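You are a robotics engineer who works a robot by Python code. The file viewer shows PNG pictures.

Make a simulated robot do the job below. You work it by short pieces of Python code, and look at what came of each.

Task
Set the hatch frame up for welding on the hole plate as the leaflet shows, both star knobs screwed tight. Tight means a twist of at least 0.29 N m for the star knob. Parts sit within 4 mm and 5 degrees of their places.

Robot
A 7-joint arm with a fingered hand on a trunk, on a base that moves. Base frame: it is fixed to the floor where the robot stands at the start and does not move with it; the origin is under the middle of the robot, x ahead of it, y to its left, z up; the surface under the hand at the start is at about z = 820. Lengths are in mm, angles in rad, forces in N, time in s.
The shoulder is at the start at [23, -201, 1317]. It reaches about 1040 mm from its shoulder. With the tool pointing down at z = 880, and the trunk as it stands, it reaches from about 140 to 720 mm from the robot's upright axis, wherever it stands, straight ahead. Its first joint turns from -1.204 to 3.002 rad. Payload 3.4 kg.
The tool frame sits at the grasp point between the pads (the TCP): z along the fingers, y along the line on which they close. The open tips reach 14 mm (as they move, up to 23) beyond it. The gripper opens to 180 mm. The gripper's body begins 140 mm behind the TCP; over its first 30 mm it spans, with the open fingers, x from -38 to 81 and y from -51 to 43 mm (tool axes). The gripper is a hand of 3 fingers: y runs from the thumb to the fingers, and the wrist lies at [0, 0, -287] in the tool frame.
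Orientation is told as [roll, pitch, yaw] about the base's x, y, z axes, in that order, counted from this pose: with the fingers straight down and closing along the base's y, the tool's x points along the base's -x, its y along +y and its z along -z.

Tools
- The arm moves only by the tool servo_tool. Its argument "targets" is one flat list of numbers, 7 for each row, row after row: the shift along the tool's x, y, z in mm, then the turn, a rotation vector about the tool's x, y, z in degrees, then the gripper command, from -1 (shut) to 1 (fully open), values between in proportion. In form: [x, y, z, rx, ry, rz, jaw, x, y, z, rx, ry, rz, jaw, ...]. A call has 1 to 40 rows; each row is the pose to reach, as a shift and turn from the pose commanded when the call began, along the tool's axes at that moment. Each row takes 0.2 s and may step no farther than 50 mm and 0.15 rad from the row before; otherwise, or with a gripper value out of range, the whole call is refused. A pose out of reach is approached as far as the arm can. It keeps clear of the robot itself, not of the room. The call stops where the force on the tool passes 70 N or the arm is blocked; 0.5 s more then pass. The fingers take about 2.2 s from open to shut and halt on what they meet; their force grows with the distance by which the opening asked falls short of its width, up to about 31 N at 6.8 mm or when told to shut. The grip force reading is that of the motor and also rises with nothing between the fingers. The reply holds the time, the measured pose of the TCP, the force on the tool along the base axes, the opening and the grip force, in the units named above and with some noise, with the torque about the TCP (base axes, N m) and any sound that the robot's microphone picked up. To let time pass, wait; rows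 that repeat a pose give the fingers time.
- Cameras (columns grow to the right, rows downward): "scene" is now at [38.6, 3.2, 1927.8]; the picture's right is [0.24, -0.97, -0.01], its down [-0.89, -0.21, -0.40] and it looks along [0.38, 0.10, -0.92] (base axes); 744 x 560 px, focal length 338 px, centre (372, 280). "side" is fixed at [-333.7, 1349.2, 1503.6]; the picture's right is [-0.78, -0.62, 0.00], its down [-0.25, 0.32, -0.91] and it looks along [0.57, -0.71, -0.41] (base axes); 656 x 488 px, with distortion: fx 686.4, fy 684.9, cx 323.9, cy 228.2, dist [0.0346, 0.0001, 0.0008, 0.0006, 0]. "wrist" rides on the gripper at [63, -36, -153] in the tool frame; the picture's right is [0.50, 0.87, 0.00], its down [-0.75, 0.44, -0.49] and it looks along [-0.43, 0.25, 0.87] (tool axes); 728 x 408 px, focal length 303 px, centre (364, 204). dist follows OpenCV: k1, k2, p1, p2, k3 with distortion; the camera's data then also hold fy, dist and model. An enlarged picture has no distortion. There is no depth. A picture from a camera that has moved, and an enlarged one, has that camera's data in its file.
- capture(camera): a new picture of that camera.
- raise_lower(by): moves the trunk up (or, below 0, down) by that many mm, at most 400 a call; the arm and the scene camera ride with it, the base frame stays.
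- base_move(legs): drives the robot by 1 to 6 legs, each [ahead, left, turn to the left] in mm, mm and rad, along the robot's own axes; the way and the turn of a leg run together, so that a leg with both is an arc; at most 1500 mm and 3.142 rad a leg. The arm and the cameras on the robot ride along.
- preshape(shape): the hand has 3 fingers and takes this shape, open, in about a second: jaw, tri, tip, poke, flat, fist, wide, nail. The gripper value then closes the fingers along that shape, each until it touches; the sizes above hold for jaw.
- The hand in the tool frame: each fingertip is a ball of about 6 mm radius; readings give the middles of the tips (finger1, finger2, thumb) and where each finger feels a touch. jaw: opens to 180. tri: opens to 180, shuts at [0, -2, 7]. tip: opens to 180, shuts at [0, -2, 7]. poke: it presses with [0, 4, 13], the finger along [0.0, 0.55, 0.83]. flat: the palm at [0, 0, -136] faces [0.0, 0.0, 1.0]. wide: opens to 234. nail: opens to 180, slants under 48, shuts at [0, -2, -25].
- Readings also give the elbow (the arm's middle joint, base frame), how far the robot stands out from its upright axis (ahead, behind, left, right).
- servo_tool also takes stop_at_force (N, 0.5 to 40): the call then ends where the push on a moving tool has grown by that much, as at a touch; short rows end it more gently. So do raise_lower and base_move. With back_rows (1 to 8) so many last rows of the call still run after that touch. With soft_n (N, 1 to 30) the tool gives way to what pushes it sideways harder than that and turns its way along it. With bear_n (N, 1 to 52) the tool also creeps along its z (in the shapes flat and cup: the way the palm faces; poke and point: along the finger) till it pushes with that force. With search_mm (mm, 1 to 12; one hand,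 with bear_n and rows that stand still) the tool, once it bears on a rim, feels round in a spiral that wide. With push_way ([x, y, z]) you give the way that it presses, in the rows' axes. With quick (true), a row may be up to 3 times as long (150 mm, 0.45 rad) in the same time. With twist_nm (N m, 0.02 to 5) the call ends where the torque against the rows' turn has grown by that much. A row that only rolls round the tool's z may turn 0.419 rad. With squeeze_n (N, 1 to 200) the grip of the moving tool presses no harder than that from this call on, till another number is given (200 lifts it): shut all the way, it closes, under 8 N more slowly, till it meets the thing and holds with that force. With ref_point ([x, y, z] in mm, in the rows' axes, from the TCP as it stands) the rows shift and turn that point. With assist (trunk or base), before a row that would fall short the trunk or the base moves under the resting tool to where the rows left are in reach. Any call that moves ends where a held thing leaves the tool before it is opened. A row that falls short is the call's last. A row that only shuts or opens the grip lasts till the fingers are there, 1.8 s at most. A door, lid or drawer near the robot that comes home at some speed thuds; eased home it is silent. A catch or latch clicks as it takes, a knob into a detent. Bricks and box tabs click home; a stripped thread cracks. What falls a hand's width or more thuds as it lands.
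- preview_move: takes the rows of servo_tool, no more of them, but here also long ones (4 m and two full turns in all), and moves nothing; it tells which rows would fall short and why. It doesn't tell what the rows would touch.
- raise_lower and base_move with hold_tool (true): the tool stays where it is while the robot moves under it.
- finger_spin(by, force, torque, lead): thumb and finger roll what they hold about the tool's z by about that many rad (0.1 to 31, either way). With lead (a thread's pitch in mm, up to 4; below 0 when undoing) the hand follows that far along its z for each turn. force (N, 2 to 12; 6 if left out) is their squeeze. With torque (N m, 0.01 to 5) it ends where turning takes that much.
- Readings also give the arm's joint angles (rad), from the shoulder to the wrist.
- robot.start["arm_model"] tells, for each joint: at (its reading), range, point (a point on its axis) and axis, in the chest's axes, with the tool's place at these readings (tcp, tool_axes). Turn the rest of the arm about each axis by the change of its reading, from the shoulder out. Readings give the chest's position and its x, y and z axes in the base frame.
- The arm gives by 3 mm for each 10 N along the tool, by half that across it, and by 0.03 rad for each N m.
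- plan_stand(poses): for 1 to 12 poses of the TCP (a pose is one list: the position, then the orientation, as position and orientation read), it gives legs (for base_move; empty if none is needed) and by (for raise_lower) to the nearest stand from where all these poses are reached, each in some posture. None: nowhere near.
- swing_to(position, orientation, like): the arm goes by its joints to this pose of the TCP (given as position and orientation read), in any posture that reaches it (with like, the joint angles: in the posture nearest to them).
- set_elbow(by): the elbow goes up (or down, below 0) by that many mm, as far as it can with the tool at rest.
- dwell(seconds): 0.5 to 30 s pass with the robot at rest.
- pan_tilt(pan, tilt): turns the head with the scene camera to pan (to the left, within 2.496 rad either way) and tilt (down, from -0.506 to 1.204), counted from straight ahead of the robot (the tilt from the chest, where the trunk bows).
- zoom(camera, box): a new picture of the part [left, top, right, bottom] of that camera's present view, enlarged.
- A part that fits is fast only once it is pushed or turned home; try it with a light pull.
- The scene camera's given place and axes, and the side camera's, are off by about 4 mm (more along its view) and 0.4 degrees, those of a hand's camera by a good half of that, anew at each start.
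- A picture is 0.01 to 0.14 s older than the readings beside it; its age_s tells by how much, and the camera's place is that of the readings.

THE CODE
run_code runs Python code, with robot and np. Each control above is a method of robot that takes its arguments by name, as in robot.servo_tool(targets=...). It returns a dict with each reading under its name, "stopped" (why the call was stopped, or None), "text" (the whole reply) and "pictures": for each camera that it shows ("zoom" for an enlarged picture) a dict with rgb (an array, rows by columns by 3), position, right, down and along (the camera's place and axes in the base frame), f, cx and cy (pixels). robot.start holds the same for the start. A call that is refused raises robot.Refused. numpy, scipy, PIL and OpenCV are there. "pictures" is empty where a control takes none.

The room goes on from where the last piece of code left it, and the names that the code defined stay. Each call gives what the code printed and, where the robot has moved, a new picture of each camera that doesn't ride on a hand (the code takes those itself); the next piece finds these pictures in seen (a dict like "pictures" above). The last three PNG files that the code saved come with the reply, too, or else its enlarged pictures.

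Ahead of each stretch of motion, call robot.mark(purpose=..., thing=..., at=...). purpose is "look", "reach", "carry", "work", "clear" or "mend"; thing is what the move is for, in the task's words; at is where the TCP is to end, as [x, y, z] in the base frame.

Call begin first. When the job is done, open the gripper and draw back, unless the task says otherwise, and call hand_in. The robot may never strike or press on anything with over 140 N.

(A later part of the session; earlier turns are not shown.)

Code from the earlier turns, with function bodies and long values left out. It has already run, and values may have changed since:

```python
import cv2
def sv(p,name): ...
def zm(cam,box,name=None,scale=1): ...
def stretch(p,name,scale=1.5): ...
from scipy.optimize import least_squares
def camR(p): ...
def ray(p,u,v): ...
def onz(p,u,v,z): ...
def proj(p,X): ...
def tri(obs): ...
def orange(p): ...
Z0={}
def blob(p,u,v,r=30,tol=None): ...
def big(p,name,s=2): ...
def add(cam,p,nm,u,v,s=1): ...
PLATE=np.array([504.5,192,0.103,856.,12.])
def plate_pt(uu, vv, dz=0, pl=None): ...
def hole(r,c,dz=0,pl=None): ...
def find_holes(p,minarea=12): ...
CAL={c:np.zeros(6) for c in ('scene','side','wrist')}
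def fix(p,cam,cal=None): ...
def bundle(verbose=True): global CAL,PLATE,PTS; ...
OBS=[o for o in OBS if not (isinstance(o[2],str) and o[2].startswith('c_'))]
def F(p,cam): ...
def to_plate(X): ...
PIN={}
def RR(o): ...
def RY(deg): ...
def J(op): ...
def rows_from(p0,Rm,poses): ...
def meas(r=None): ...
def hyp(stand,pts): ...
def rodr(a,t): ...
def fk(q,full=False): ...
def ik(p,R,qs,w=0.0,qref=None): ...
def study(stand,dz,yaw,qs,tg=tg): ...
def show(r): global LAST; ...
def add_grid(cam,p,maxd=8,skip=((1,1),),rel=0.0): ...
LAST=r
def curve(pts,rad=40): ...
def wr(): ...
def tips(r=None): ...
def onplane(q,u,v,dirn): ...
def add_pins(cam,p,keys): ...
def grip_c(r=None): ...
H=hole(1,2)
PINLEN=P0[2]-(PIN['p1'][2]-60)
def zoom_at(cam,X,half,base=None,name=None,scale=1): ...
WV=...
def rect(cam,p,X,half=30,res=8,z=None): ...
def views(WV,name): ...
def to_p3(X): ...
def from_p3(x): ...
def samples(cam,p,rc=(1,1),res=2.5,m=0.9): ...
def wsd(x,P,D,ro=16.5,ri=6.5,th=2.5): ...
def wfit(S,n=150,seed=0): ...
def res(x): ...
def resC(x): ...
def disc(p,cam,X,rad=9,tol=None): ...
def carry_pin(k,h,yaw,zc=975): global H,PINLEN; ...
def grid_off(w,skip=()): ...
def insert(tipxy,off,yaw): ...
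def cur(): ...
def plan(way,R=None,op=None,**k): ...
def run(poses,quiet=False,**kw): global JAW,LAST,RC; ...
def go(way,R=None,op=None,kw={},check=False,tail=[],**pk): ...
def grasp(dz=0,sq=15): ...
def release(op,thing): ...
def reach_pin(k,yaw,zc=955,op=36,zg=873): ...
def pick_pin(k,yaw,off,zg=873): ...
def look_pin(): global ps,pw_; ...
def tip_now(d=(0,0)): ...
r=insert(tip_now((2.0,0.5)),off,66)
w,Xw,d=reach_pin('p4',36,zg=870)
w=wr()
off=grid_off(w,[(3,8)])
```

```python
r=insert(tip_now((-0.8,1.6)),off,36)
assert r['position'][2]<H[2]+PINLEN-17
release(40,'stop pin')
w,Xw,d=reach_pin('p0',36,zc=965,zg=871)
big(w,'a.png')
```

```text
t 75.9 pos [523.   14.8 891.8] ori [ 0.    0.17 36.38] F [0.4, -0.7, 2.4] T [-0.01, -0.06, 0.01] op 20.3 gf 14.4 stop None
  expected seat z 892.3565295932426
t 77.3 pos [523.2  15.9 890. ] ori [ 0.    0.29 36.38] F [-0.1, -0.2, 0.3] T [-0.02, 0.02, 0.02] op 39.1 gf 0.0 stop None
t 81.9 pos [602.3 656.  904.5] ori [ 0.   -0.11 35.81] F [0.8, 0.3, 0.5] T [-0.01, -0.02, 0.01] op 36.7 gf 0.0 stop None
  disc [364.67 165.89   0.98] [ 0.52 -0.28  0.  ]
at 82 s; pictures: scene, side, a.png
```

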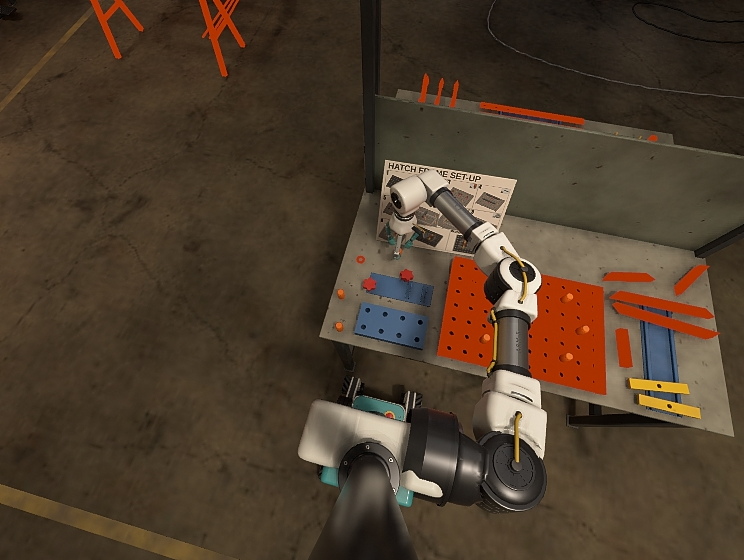

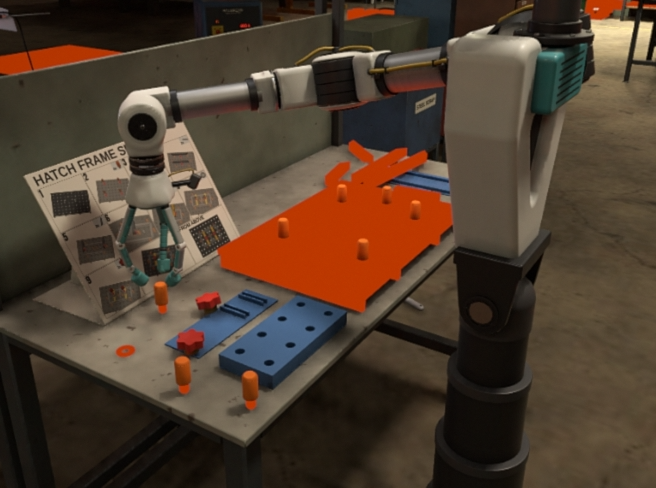

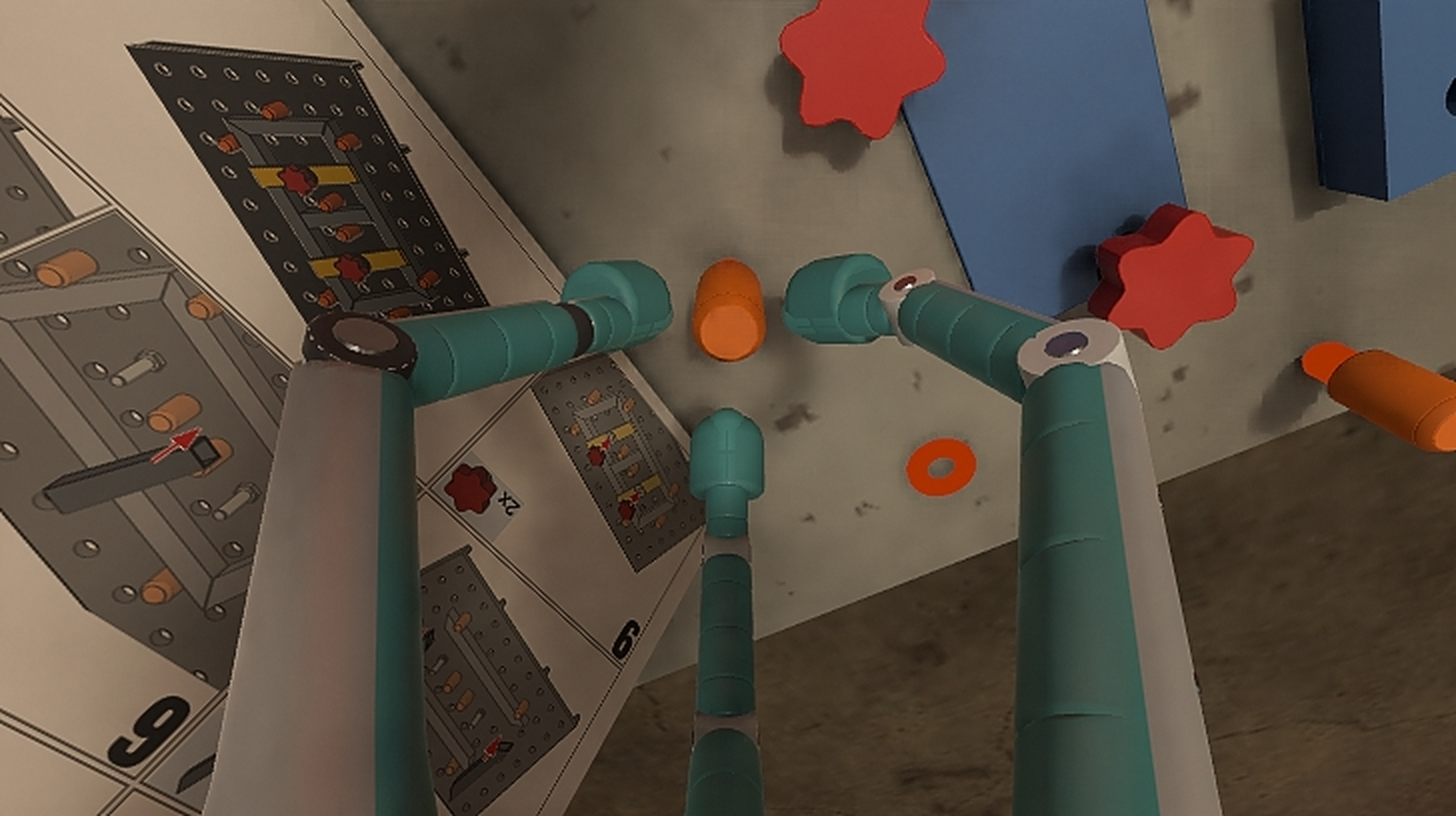

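```python
Z2={'w':w,'k1':zm('wrist',[520,80,660,190]),'wa':zm('wrist',[410,195,530,275])}
pick_pin('p0',36,(Xw-PIN['p0'])*0.7,zg=871)
carry_pin('p0',(3,5),36,zc=1000)
w=wr();off=grid_off(w,[(3,5)]);print(off);look_pin();big(w,'a.png')
```

```text
t 84.7 pos [603.8 655.8 868.1] ori [ 0.   -0.11 35.81] F [0.4, 0.5, 0.1] T [0.02, 0.02, 0.0] op 19.1 gf 10.0 stop None
  touch [[11.7, 7.2, 7.1], [-10.4, 5.6, 6.7], [1.5, -9.6, 7.3]] gc [0.54 2.69] pin in tool [-0.58  1.6  -9.6 ]
t 89.2 pos [510.8 166.  918.6] ori [ 0.   -0.11 35.81] F [-0.1, -0.9, -1.8] T [0.01, -0.02, 0.02] op 20.1 gf 15.0 stop None
  gc [1.2  2.53] len 50.39488389021369
wrist holes 18 of 21 [-0.88 -0.42] [0.4  0.32]
[-0.86 -0.46  0.  ]
at 89 s; pictures: scene, side, b.png, a.png
```

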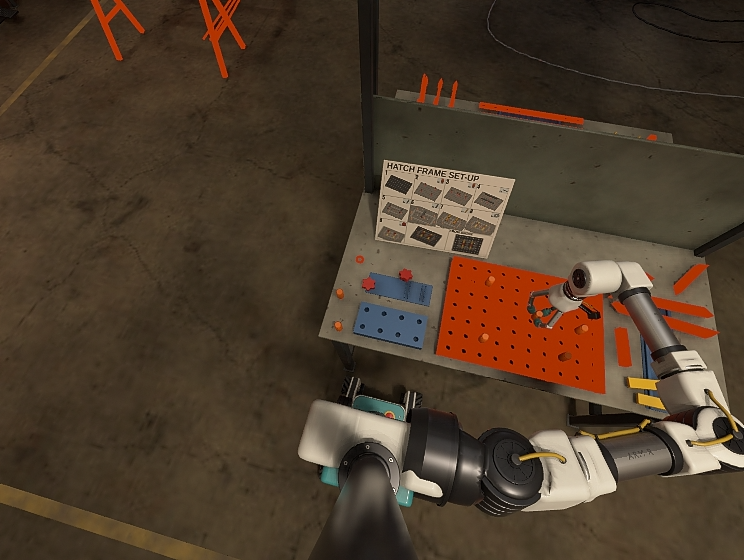

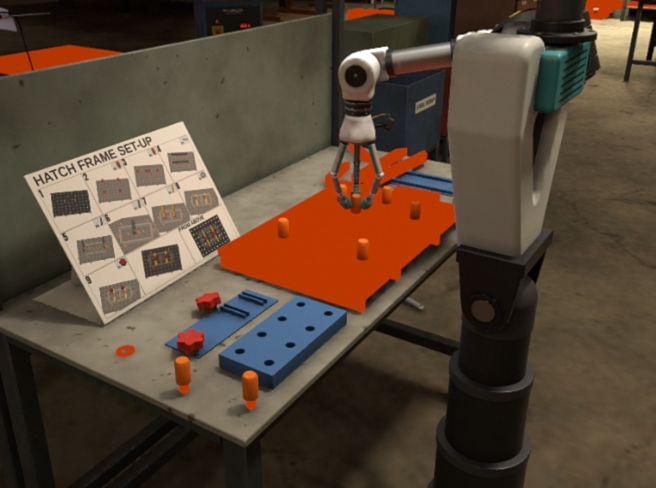

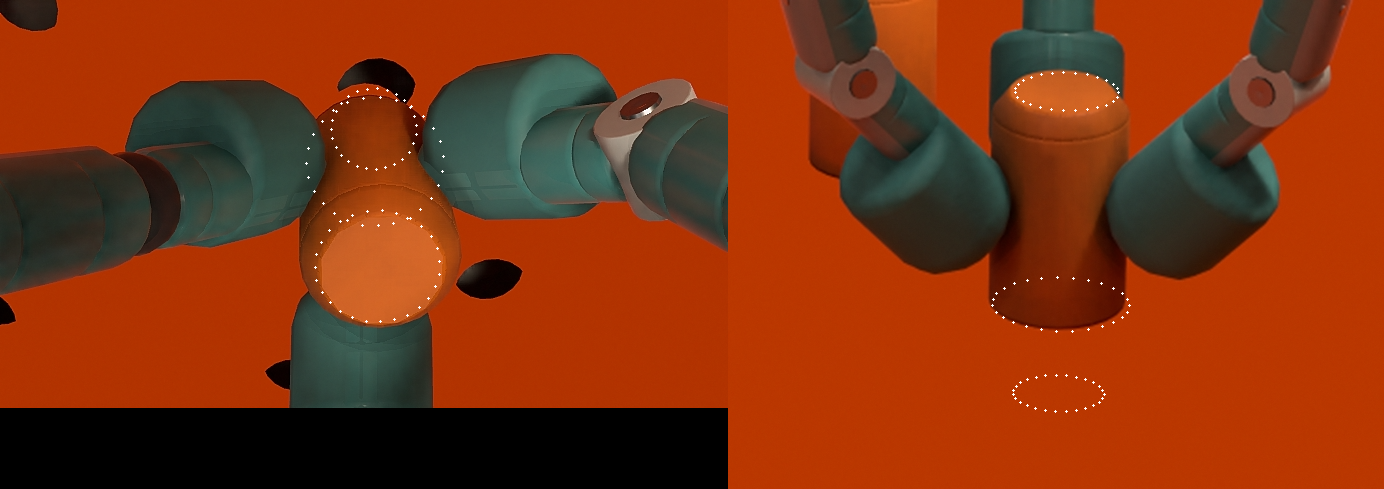

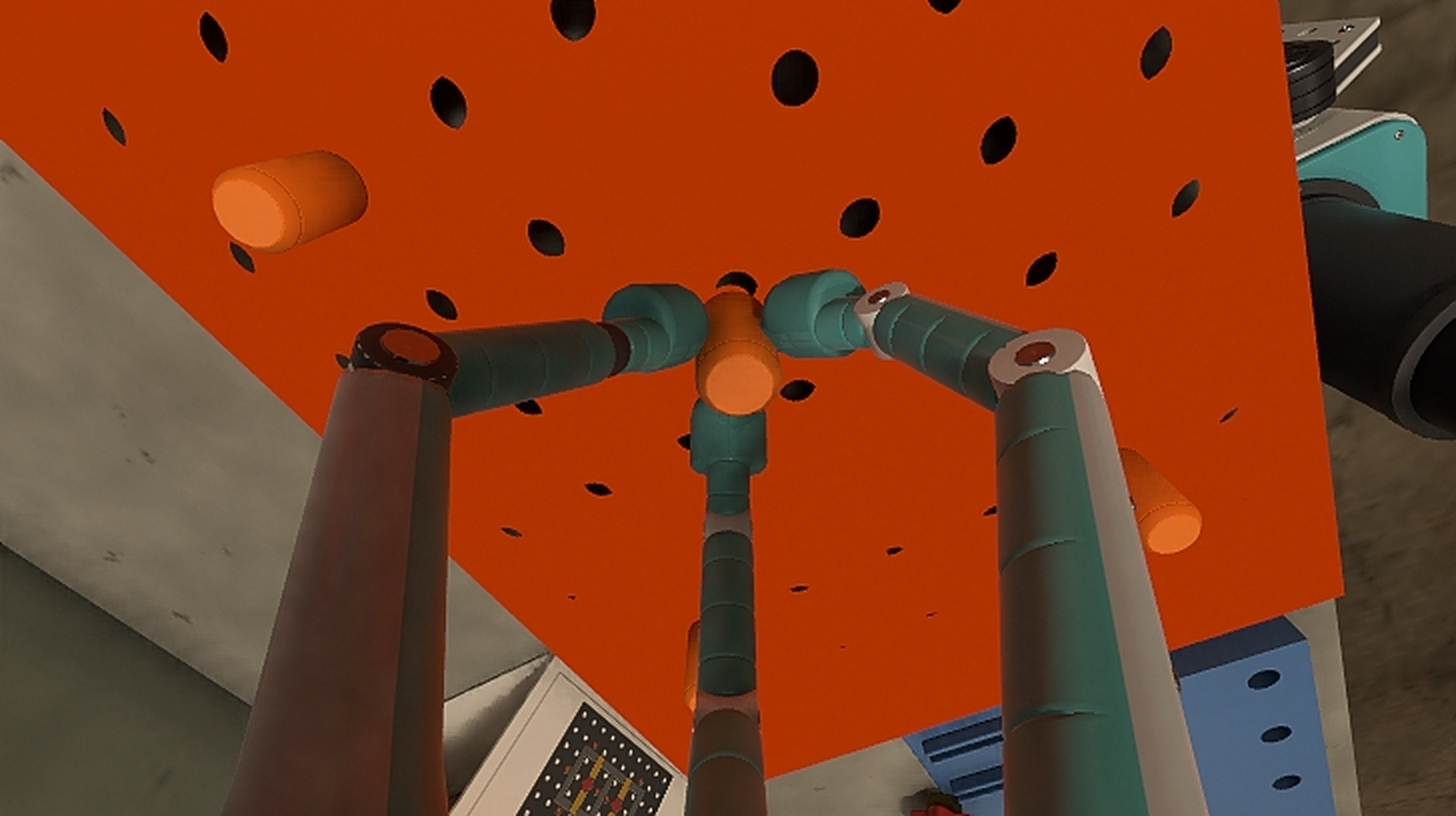

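```python
r=insert(tip_now((1.0,-0.3)),off,36)
assert r['position'][2]<H[2]+PINLEN-17
release(36,'stop pin')
w,Xw,d=reach_pin('p5',36,zc=975,zg=871)
big(w,'a.png');print(LAST['joint angles'])
```

```text
t 91.2 pos [508.9 161.8 890.4] ori [ 0.   -0.17 35.81] F [0.3, -0.4, 4.4] T [0.06, 0.06, 0.02] op 19.3 gf 14.9 stop None
  expected seat z 890.3068275819359
t 93.2 pos [507.4 162.6 891.4] ori [ 0.   -0.11 35.81] F [-0.1, 0.0, -0.4] T [0.02, -0.01, 0.02] op 36.7 gf 0.0 stop None
t 98.1 pos [385.4 793.5 901.6] ori [ 0.   -0.11 35.81] F [0.3, -0.3, 0.4] T [-0.01, 0.01, -0.05] op 37.2 gf 0.2 stop None
  disc [364.44 165.91   0.99] [-0.63 -0.84  0.  ]
[1.269, -0.07, -1.55, 1.319, -1.885, 1.536, 2.44]
at 98 s; pictures: scene, side, a.png
```

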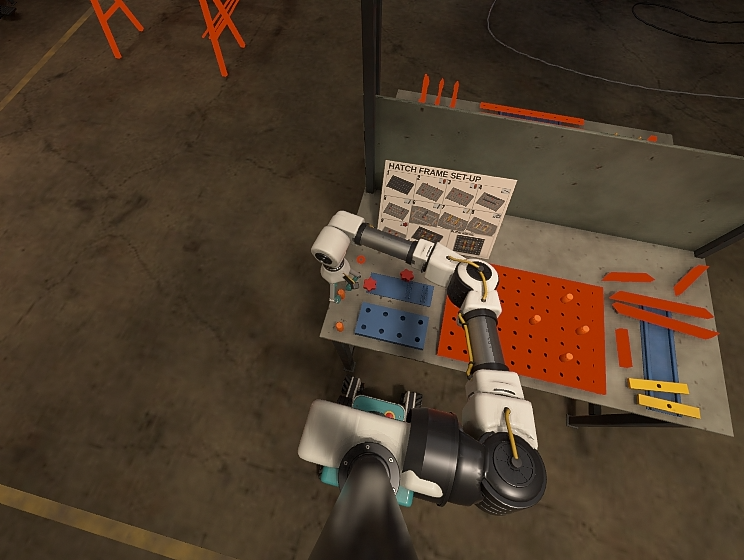

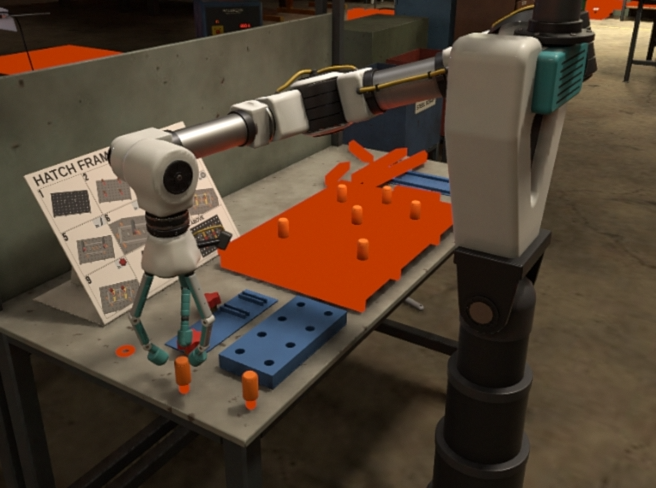

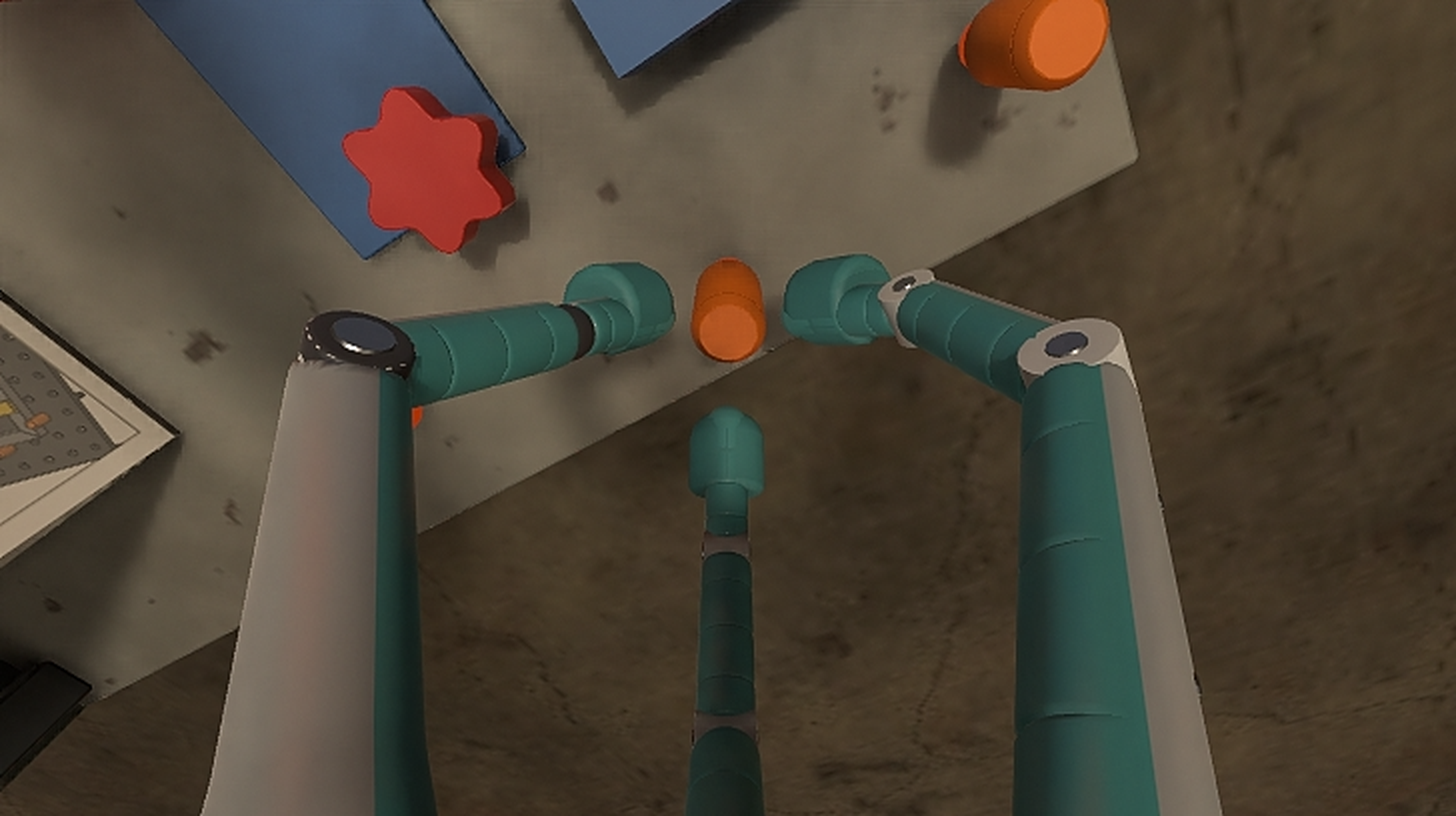

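```python
Z2['w5']=w;Z2['k1b']=zm('wrist',[140,30,300,140])
pick_pin('p5',36,(Xw-PIN['p5'])*0.7,zg=873)
carry_pin('p5',(3,4),36,zc=1000)
w=wr();off=grid_off(w,[(3,4)]);print(off);look_pin()
```

```text
t 100.9 pos [386.4 789.3 871.4] ori [ 0.11 -0.06 36.04] F [0.1, 0.5, -1.1] T [0.0, 0.01, 0.02] op 20.6 gf 15.6 stop None
  touch [[12.3, 6.9, 6.9], [-9.4, 6.3, 7.1], [-0.7, -10.0, 5.1]] gc [1.44 2.11] pin in tool [-0.9   2.58 -6.73]
t 105.8 pos [505.5 214.7 921. ] ori [-0.11  0.17 36.27] F [0.4, 1.2, -0.8] T [-0.03, 0.0, 0.0] op 19.7 gf 15.1 stop None
  gc [1.13 2.98] len 53.26047252431965
wrist holes 18 of 26 [-0.3  -0.11] [0.33 0.35]
[-0.27 -0.09  0.  ]
at 106 s; pictures: scene, side, b.png
```

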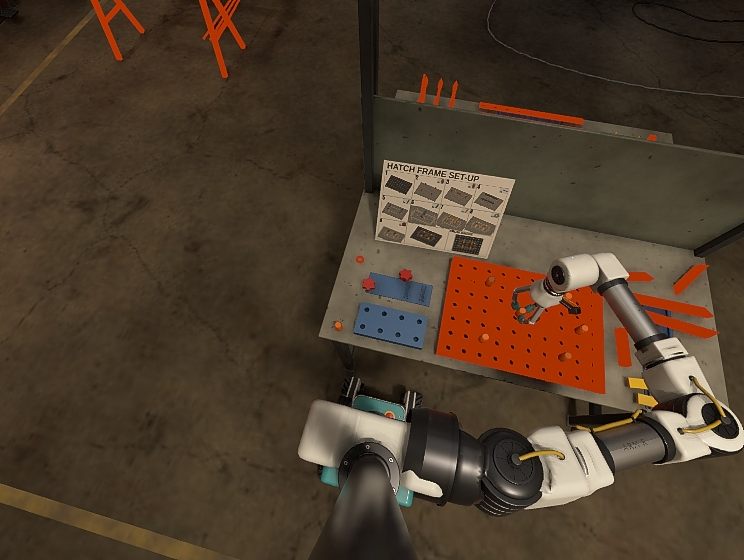

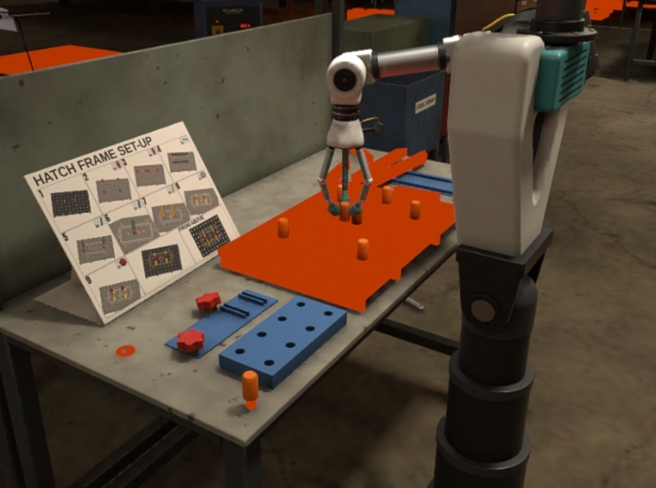

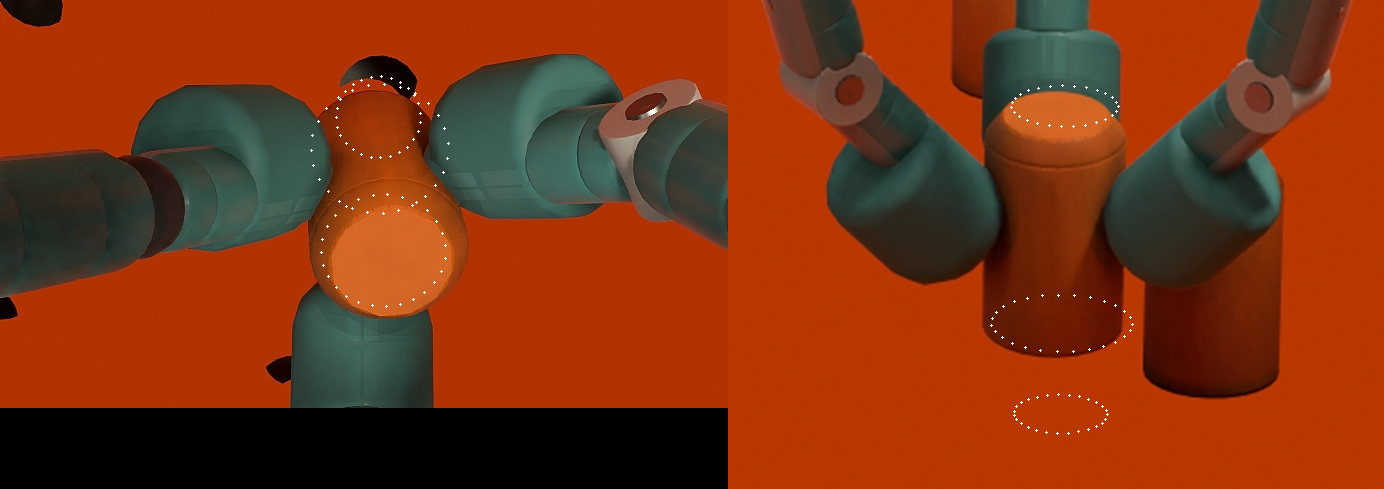

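```python
r=insert(tip_now((1.4,0.6)),off,36)
assert r['position'][2]<H[2]+PINLEN-17
release(36,'stop pin')
X=PIN['p6'];robot.mark(purpose='reach',thing='stop pin',at=[float(X[0]),float(X[1]),872.])
P0,Rm=cur()
go([[P0[0],P0[1],980],[X[0],X[1],960],[X[0],X[1],903]],RY(66),op=36,rad=[22,32],turn=(0.2,0.85),check=True)
w=wr();d=disc(w,'wrist',X);Xw=onz(fix(w,'wrist'),d[0],d[1],X[2]);print(d,Xw-X)
big(w,'a.png');print(LAST['joint angles'])
```

```text
t 107.8 pos [503.5 213.8 894.7] ori [-0.06  0.   36.1 ] F [-1.1, -3.1, 5.7] T [-0.03, 0.01, -0.04] op 18.3 gf 14.6 stop None
  expected seat z 893.1724162160418
t 109.9 pos [503.5 213.7 895.2] ori [-0.17  0.   36.21] F [0.4, -0.1, 0.3] T [-0.02, -0.04, 0.01] op 37.2 gf 0.1 stop None
t 114.4 pos [277.5 754.9 900.2] ori [ 0.   -0.06 65.83] F [0.1, -1.1, 0.3] T [0.0, -0.04, -0.03] op 37.4 gf 0.1 stop None
(np.float64(364.8565505804312), np.float64(166.6492537313433), np.float64(0.9670782561720401)) [-0.72  0.41  0.  ]
[1.208, -0.017, -1.581, 1.672, -1.941, 1.604, 2.21]
at 114 s; pictures: scene, side, a.png
```

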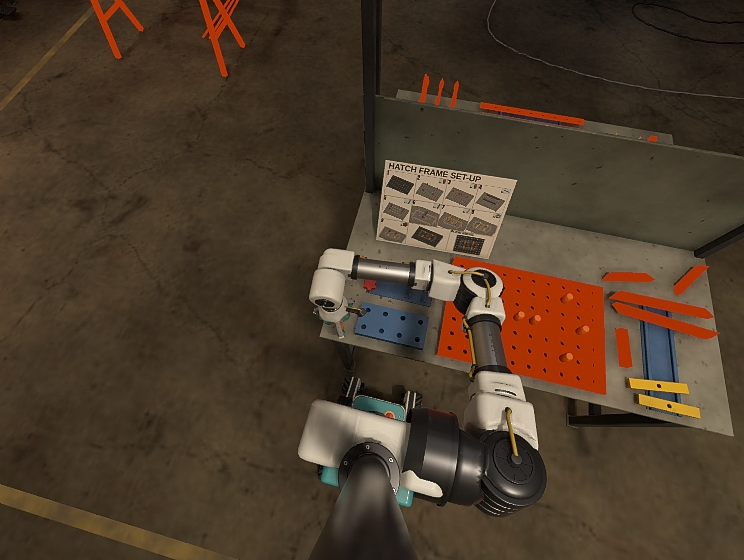

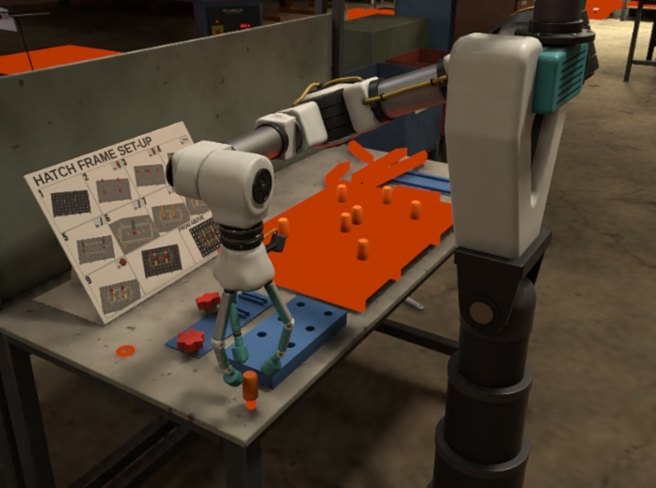

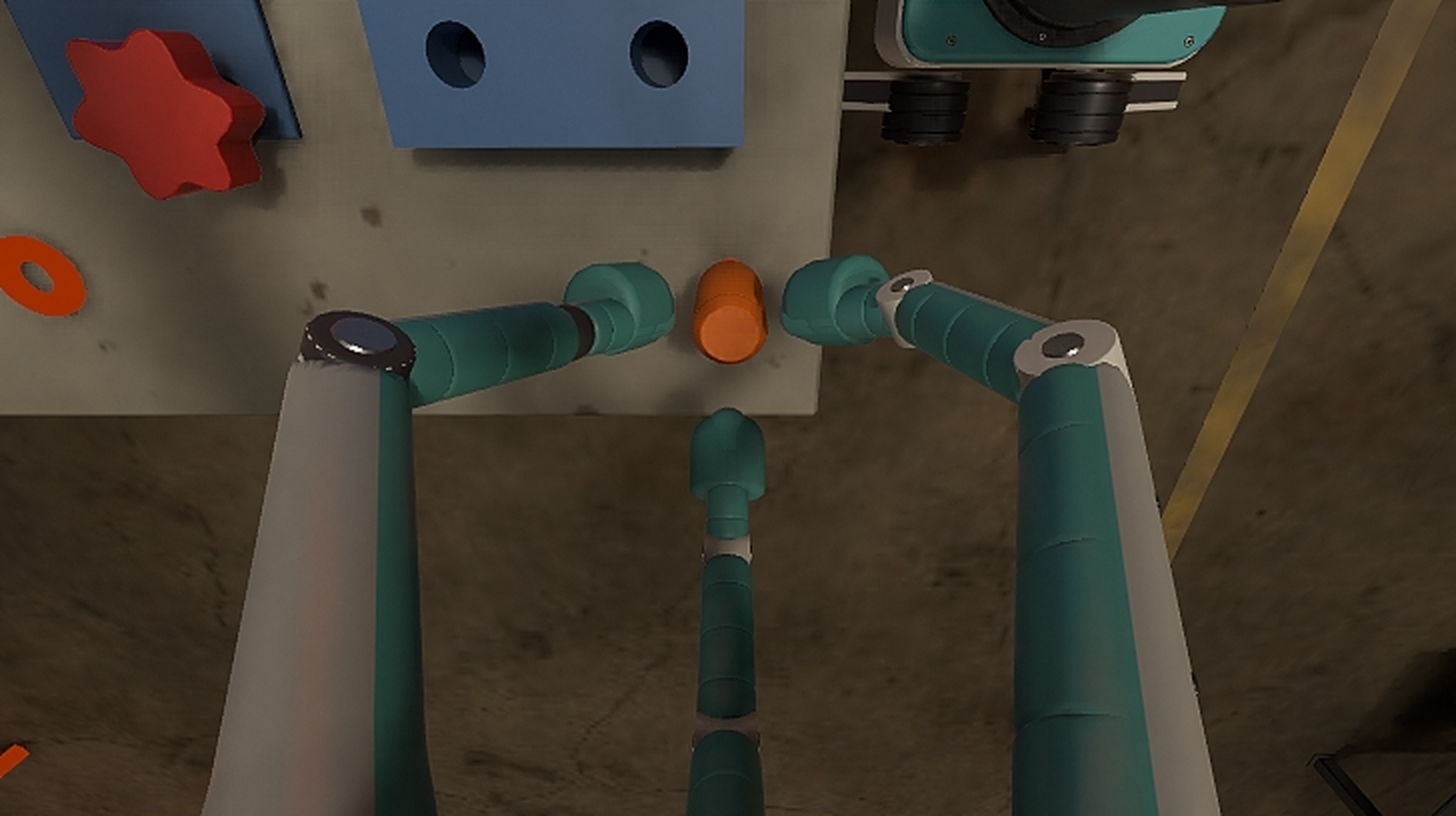

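```python
Z2['w6']=w
Z2['sc_bars']=zm('scene',[595,250,735,355]);Z2['sc_straps']=zm('scene',[600,320,730,425])
pick_pin('p6',66,(Xw-PIN['p6'])*0.7,zg=873)
carry_pin('p6',(3,1),66,zc=955)
w=wr();off=grid_off(w,[(3,1)]);print(off);look_pin();big(w,'a.png');WV.append(('wrist',w))
```

```text
t 117.0 pos [278.1 753.3 871.8] ori [ 0.   -0.06 65.83] F [0.3, -0.5, -0.4] T [0.01, -0.01, -0.01] op 21.8 gf 10.1 stop None
  touch [[10.2, 6.3, 6.2], [-11.2, 7.5, 6.8], [0.0, -11.1, 5.7]] gc [-1.82  0.7 ] pin in tool [-1.21  1.42 -6.4 ]
t 120.8 pos [487.  362.8 921.1] ori [ 0.11 -0.06 65.83] F [-0.2, 0.1, -1.8] T [-0.01, 0.0, -0.02] op 21.4 gf 15.1 stop None
  gc [-0.5   1.66] len 53.60302464027188
wrist holes 8 of 16 [-1.5  -0.34] [0.11 0.14]
[-1.48 -0.37  0.  ]
at 121 s; pictures: scene, side, b.png, a.png
```

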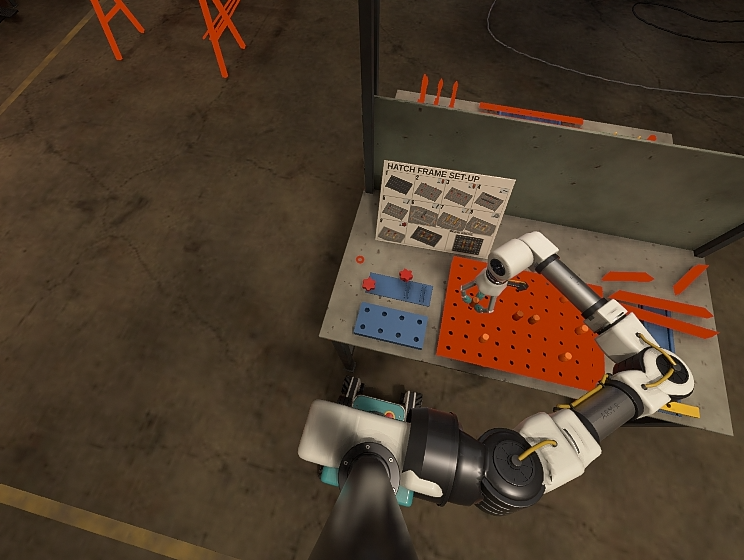

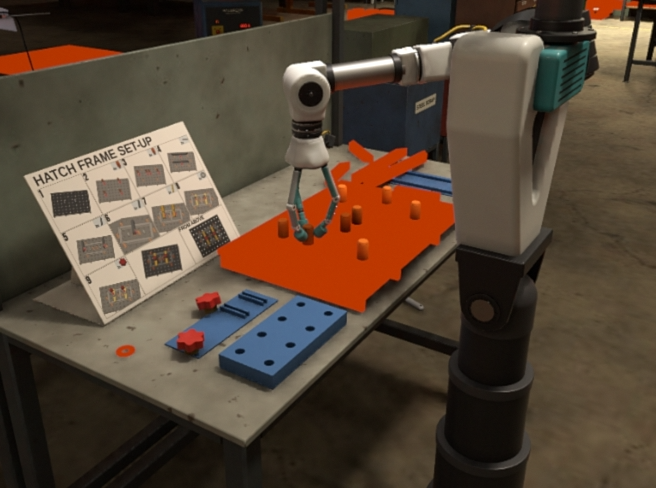

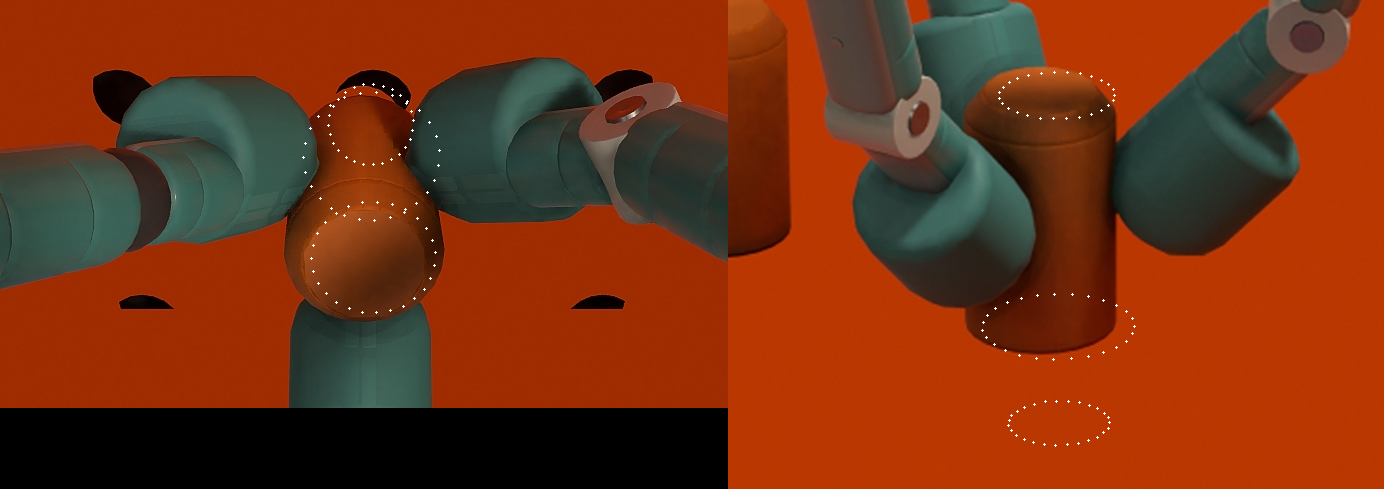

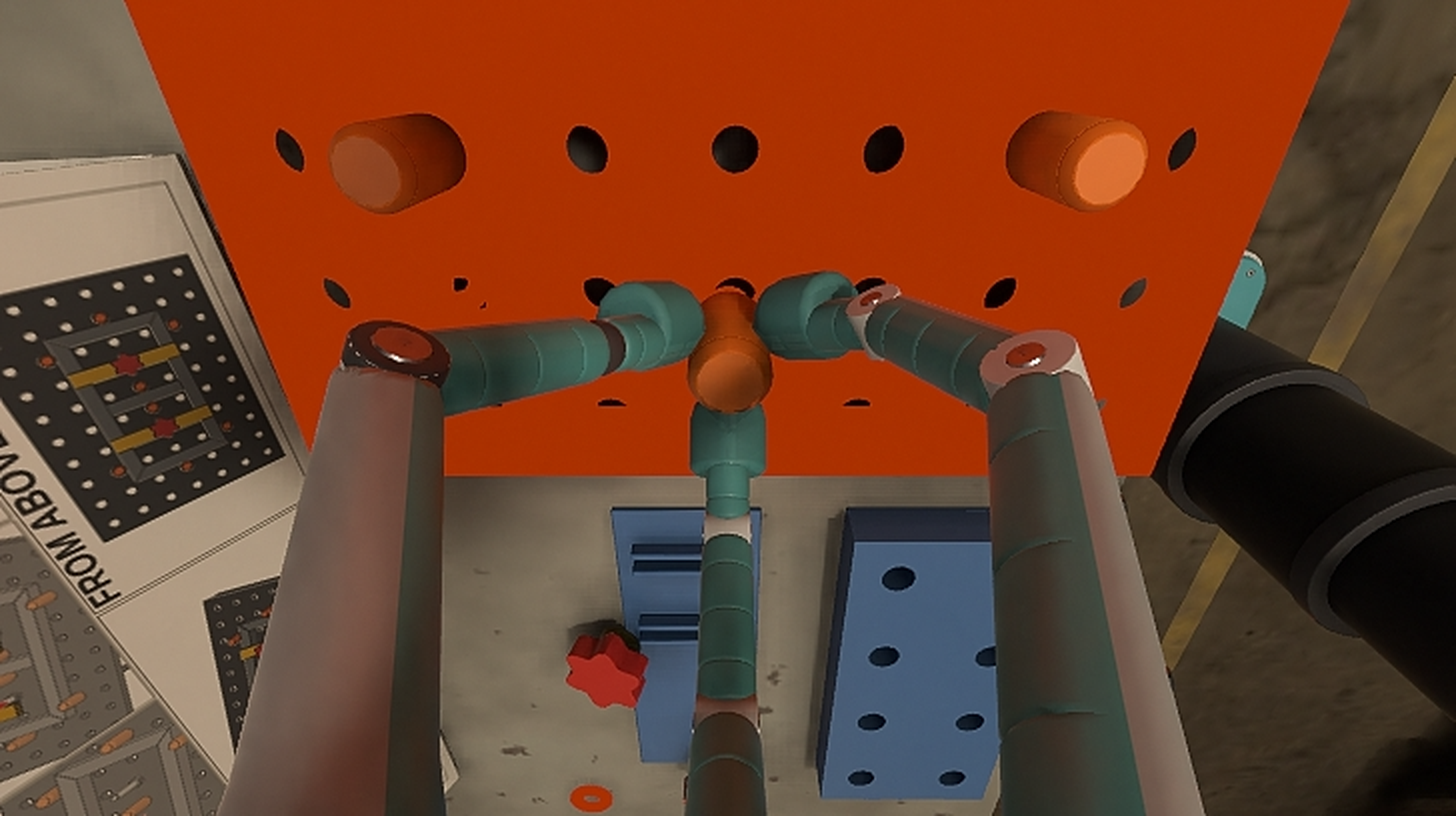

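```python
WV.append(('wrist',zoom_at('wrist',hole(1,1),60)))
r=insert(tip_now((1.6,0.3)),off,66)
assert r['position'][2]<H[2]+PINLEN-17
WV.append(('wrist',zoom_at('wrist',hole(1,1),60,name='a.png')))
bundle()
H11=hole(1,1);ZT=PLATE[3]+6-42
SW=[samples(*WV[i]) for i in (0,1,4,5,-2,-1)]
P=np.vstack([s[0] for s in SW]);D=np.vstack([s[1] for s in SW]);C=np.concatenate([s[2] for s in SW])
def res(x):
    d=wsd(np.r_[x[:3],0,np.pi/2],P,D,ro=x[3],ri=x[4]);return np.where(C,np.maximum(d+0.1,0),np.maximum(-d+0.1,0))
s=least_squares(res,[-4,20,-41,16,6.5],loss='cauchy',f_scale=0.5);print(s.cost,s.x,(s.fun>0.1).sum(),len(C))
W2=from_p3(s.x[:3]);print(W2,to_plate(W2))
```

```text
t 122.8 pos [486.8 363.5 892.5] ori [ 0.   -0.17 65.83] F [0.6, -0.4, 3.4] T [0.0, 0.04, 0.03] op 21.6 gf 15.1 stop None
  expected seat z 893.514968331994
scene [ 4.42 -3.19  4.33] [0.01 0.13 0.18]
side [-0.71  1.12  1.58] [ 0.23 -0.15  0.14]
wrist [-1.13 -0.05  0.23] [-0.08  0.02  0.17]
plate [506.06 189.66   0.11 853.09  12.  ] 6.078508235818969
[('scene', 13, np.float64(0.09), np.float64(0.35)), ('side', 12, np.float64(0.14), np.float64(0.47)), ('scene', 10, np.float64(0.22), np.float64(0.87)), ('side', 10, np.float64(0.13), np.float64(0.57)), ('wrist', 17, np.float64(0.3), np.float64(1.2)), ('scene', 67, np.float64(0.06), np.float64(0.28)), ('wrist', 62, np.float64(0.17), np.float64(0.5)), ('scene', 49, np.float64(0.14), np.float64(0.66)), ('scene', 5, np.float64(0.15), np.float64(0.36)), ('scene', 8, np.float64(0.11), np.float64(0.31)), ('wrist', 8, np.float64(0.32), np.float64(0.65)), ('side', 3, np.float64(0.24), np.float64(0.49)), ('side', 2, np.float64(0.08), np.float64(0.1)), ('wrist', 4, np.float64(0.96), np.float64(1.3)), ('wrist', 10, np.float64(0.43), np.float64(0.79)), ('wrist', 6, np.float64(1.16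), np.float64(2.54)), ('wrist', 18, np.float64(0.67), np.float64(1.46)), ('wrist', 7, np.float64(0.87), np.float64(1.36)), ('wrist', 18, np.float64(0.4), np.float64(0.97)), ('wrist', 4, np.float64(0.18), np.float64(0.56)), ('wrist', 10, np.float64(0.35), np.float64(0.79)), ('wrist', 14, np.float64(0.7), np.float64(1.35)), ('wrist', 18, np.float64(0.6), np.float64(1.78)), ('wrist', 18, np.float64(0.26), np.float64(0.69)), ('wrist', 8, np.float64(0.89), np.float64(1.28))]
3.600970786810186 [ -4.03  20.27 -41.3   15.68   6.85] 73 2290
[606.69 380.42 817.79] [-179.03  120.27]
at 123 s; pictures: scene, side, a.png
```

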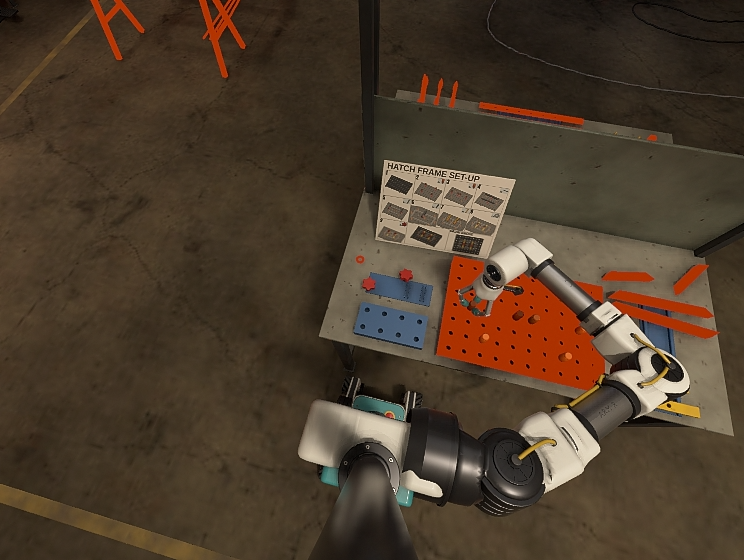

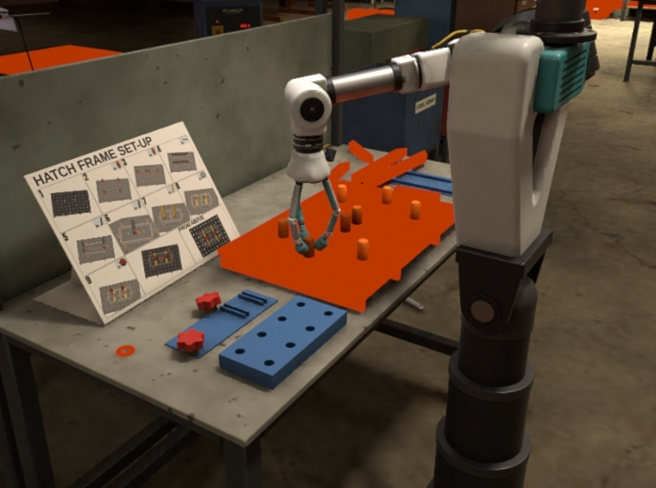

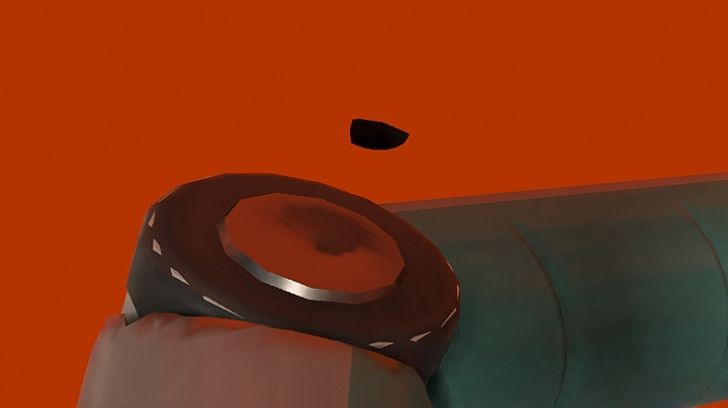

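```python
def bundle2():
    global PLATE,CAL,PTS
    names=sorted({o[2] for o in OBS if isinstance(o[2],str)})
    cams=list(CAL);groups={}
    for o in OBS: groups.setdefault(id(o[1]),[]).append(o)
    stn={}
    for g in groups.values():
        if g[0][0]!='side': stn.setdefault((g[0][0],)+tuple(np.round(g[0][1]['position'],0)),len(stn))
    ns=len(stn);x0=np.r_[np.concatenate([CAL[c] for c in cams]),PLATE,np.ravel([PTS[n] for n in names]),np.zeros(6*ns)]
    k=18;k2=k+5+3*len(names)
    def res(x):
        cal={c:x[6*i:6*i+6] for i,c in enumerate(cams)};pl=x[k:k+5];pts=dict(zip(names,x[k+5:k2].reshape(-1,3)));nu=x[k2:].reshape(-1,6);r=[]
        for g in groups.values():
            c=g[0][0];e=cal[c]
            if c!='side': e=e+nu[stn[(c,)+tuple(np.round(g[0][1]['position'],0))]]
            p=fix(g[0][1],c,{c:e})
            X=np.array([hole(o[2][1],o[2][2],-pl[4]/2,pl) if isinstance(o[2],tuple) else pts[o[2]] for o in g])
            r.append((proj(p,X)-np.array([[o[3],o[4]] for o in g])).ravel()/0.3)
        for c in cams: r.append(cal[c]/((0.55 if c=='wrist' else 1)*np.array([3,3,5,.005,.005,.005])))
        r.append((nu/np.array([.6,.6,.6,.001,.001,.001])).ravel())
        bz=np.array([pts['b%d'%i][2] for i in range(8)]); r.append((bz-bz.mean())/0.1)
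        sz=np.array([pts[a+b][2] for a in 'AB' for b in '0123h']); r.append((sz-sz.mean())/0.3)
        pz=np.array([pts['p%d'%i][2] for i in range(8)]); r.append((pz-pz.mean())/0.2)
        r.append([(pl[4]-12)/.1,(pl[3]+6-859.9)/0.5])
        return np.concatenate(r)
    s=least_squares(res,x0,loss='soft_l1',x_scale='jac',max_nfev=15);x=s.x
    CAL={c:x[6*i:6*i+6] for i,c in enumerate(cams)};PLATE=x[k:k+5];PTS=dict(zip(names,x[k+5:k2].reshape(-1,3)))
    for c in cams: print(c,CAL[c][:3],np.degrees(CAL[c][3:]))
    print('plate',PLATE,np.degrees(PLATE[2]),'pin top',PTS['p0'][2],'strap top',PTS['Ah'][2])
bundle2();H11=hole(1,1);ZP=PLATE[3]+6;ZT=ZP-42
def bar_pts(x,y,a,z0,L,w=25,h=25,mit=True):
    # a: direction from the centre line to the long side
    n=np.array([np.cos(a),np.sin(a),0]);t=np.array([-n[1],n[0],0]);m=w if mit else 0
    b=[n*w/2+t*L/2,n*w/2-t*L/2,-n*w/2-t*(L/2-m),-n*w/2+t*(L/2-m)]
    b=np.array(b)+[x,y,z0];return np.r_[b,b+[0,0,h]]
def omask(p):
    a=p['rgb'].astype(float)
    m0=(a[...,0]>130)&(a[...,1]<75)&(a[...,2]<25)&(a[...,0]>2.6*a[...,1]);med=np.median(a[m0],axis=0)
    return np.linalg.norm(a-med,axis=2)<42
def oedges(p,step=3):
    m=omask(p);cs,_=cv2.findContours(cv2.resize(m.astype(np.uint8),None,fx=2,fy=2,interpolation=cv2.INTER_NEAREST),cv2.RETR_LIST,cv2.CHAIN_APPROX_NONE)
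    E=np.vstack([c[:,0] for c in cs if len(c)>30]).astype(float)[::step*2]/2+0.25;h,w_=m.shape
    return E[(E[:,0]>2)&(E[:,0]<w_-2)&(E[:,1]>2)&(E[:,1]<h-2)]
from scipy.spatial import ConvexHull
def hull_sd(q,V,E):
    eq=ConvexHull(proj(q,V)).equations;return (E@eq[:,:2].T+eq[:,2]).max(1)
q=fix(Z0['sc_bars'],'scene');big(Z0['sc_bars'],'a.png',1)
cb=fix(robot.start['pictures']['scene'],'scene')
def g(u,v,z): return onz(cb,u,v,z)
def init(p1,p2,z,sgn):
    a,b=g(*p1,z),g(*p2,z);t=b-a;ang=np.arctan2(t[1],t[0])+sgn*np.pi/2;c=(a+b)/2;return [c[0],c[1],ang]
BAR=dict(LF=init((441,244),(528,251),ZT+25,-1)+[ZT+12,325],LN=init((442,252),(530,268),ZT+25,1)+[ZT+12,325],
 S1=init((437,227),(480,223),ZT+12,-1)+[ZT,175],S2=init((502,232),(527,210),ZT+12,-1)+[ZT,175],X=init((447,272),(448,305),ZT+12,1)+[ZT,125])
print(BAR)
```

```text
scene [ 3.69 -2.79  3.67] [-0.01  0.09  0.16]
side [-1.27  2.1   1.08] [ 0.16 -0.18  0.12]
wrist [-0.57  0.22 -0.13] [-0.09  0.07  0.18]
plate [505.67 189.58   0.11 853.95  12.  ] 6.0623354904087465 pin top 877.3935671123934 strap top 841.5787062663717
{'LF': [np.float64(718.0559074827574), np.float64(-246.22364637063654), np.float64(-2.996013429613022), np.float64(829.9471387444305), 325], 'LN': [np.float64(668.5148130601222), np.float64(-256.14375313578165), np.float64(0.03201386197102574), np.float64(829.9471387444305), 325], 'S1': [np.float64(800.3359871587488), np.float64(-143.8999937610283), np.float64(-2.7963833747193716), np.float64(817.9471387444305), 175], 'S2': [np.float64(869.024204216982), np.float64(-348.6972802294492), np.float64(-2.17707721690424), np.float64(817.9471387444305), 175], 'X': [np.float64(534.2912349884322), np.float64(-142.76854800942897), np.float64(-1.3896971876840691), np.float64(817.9471387444305), 125]}
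at 123 s; pictures: a.png
```

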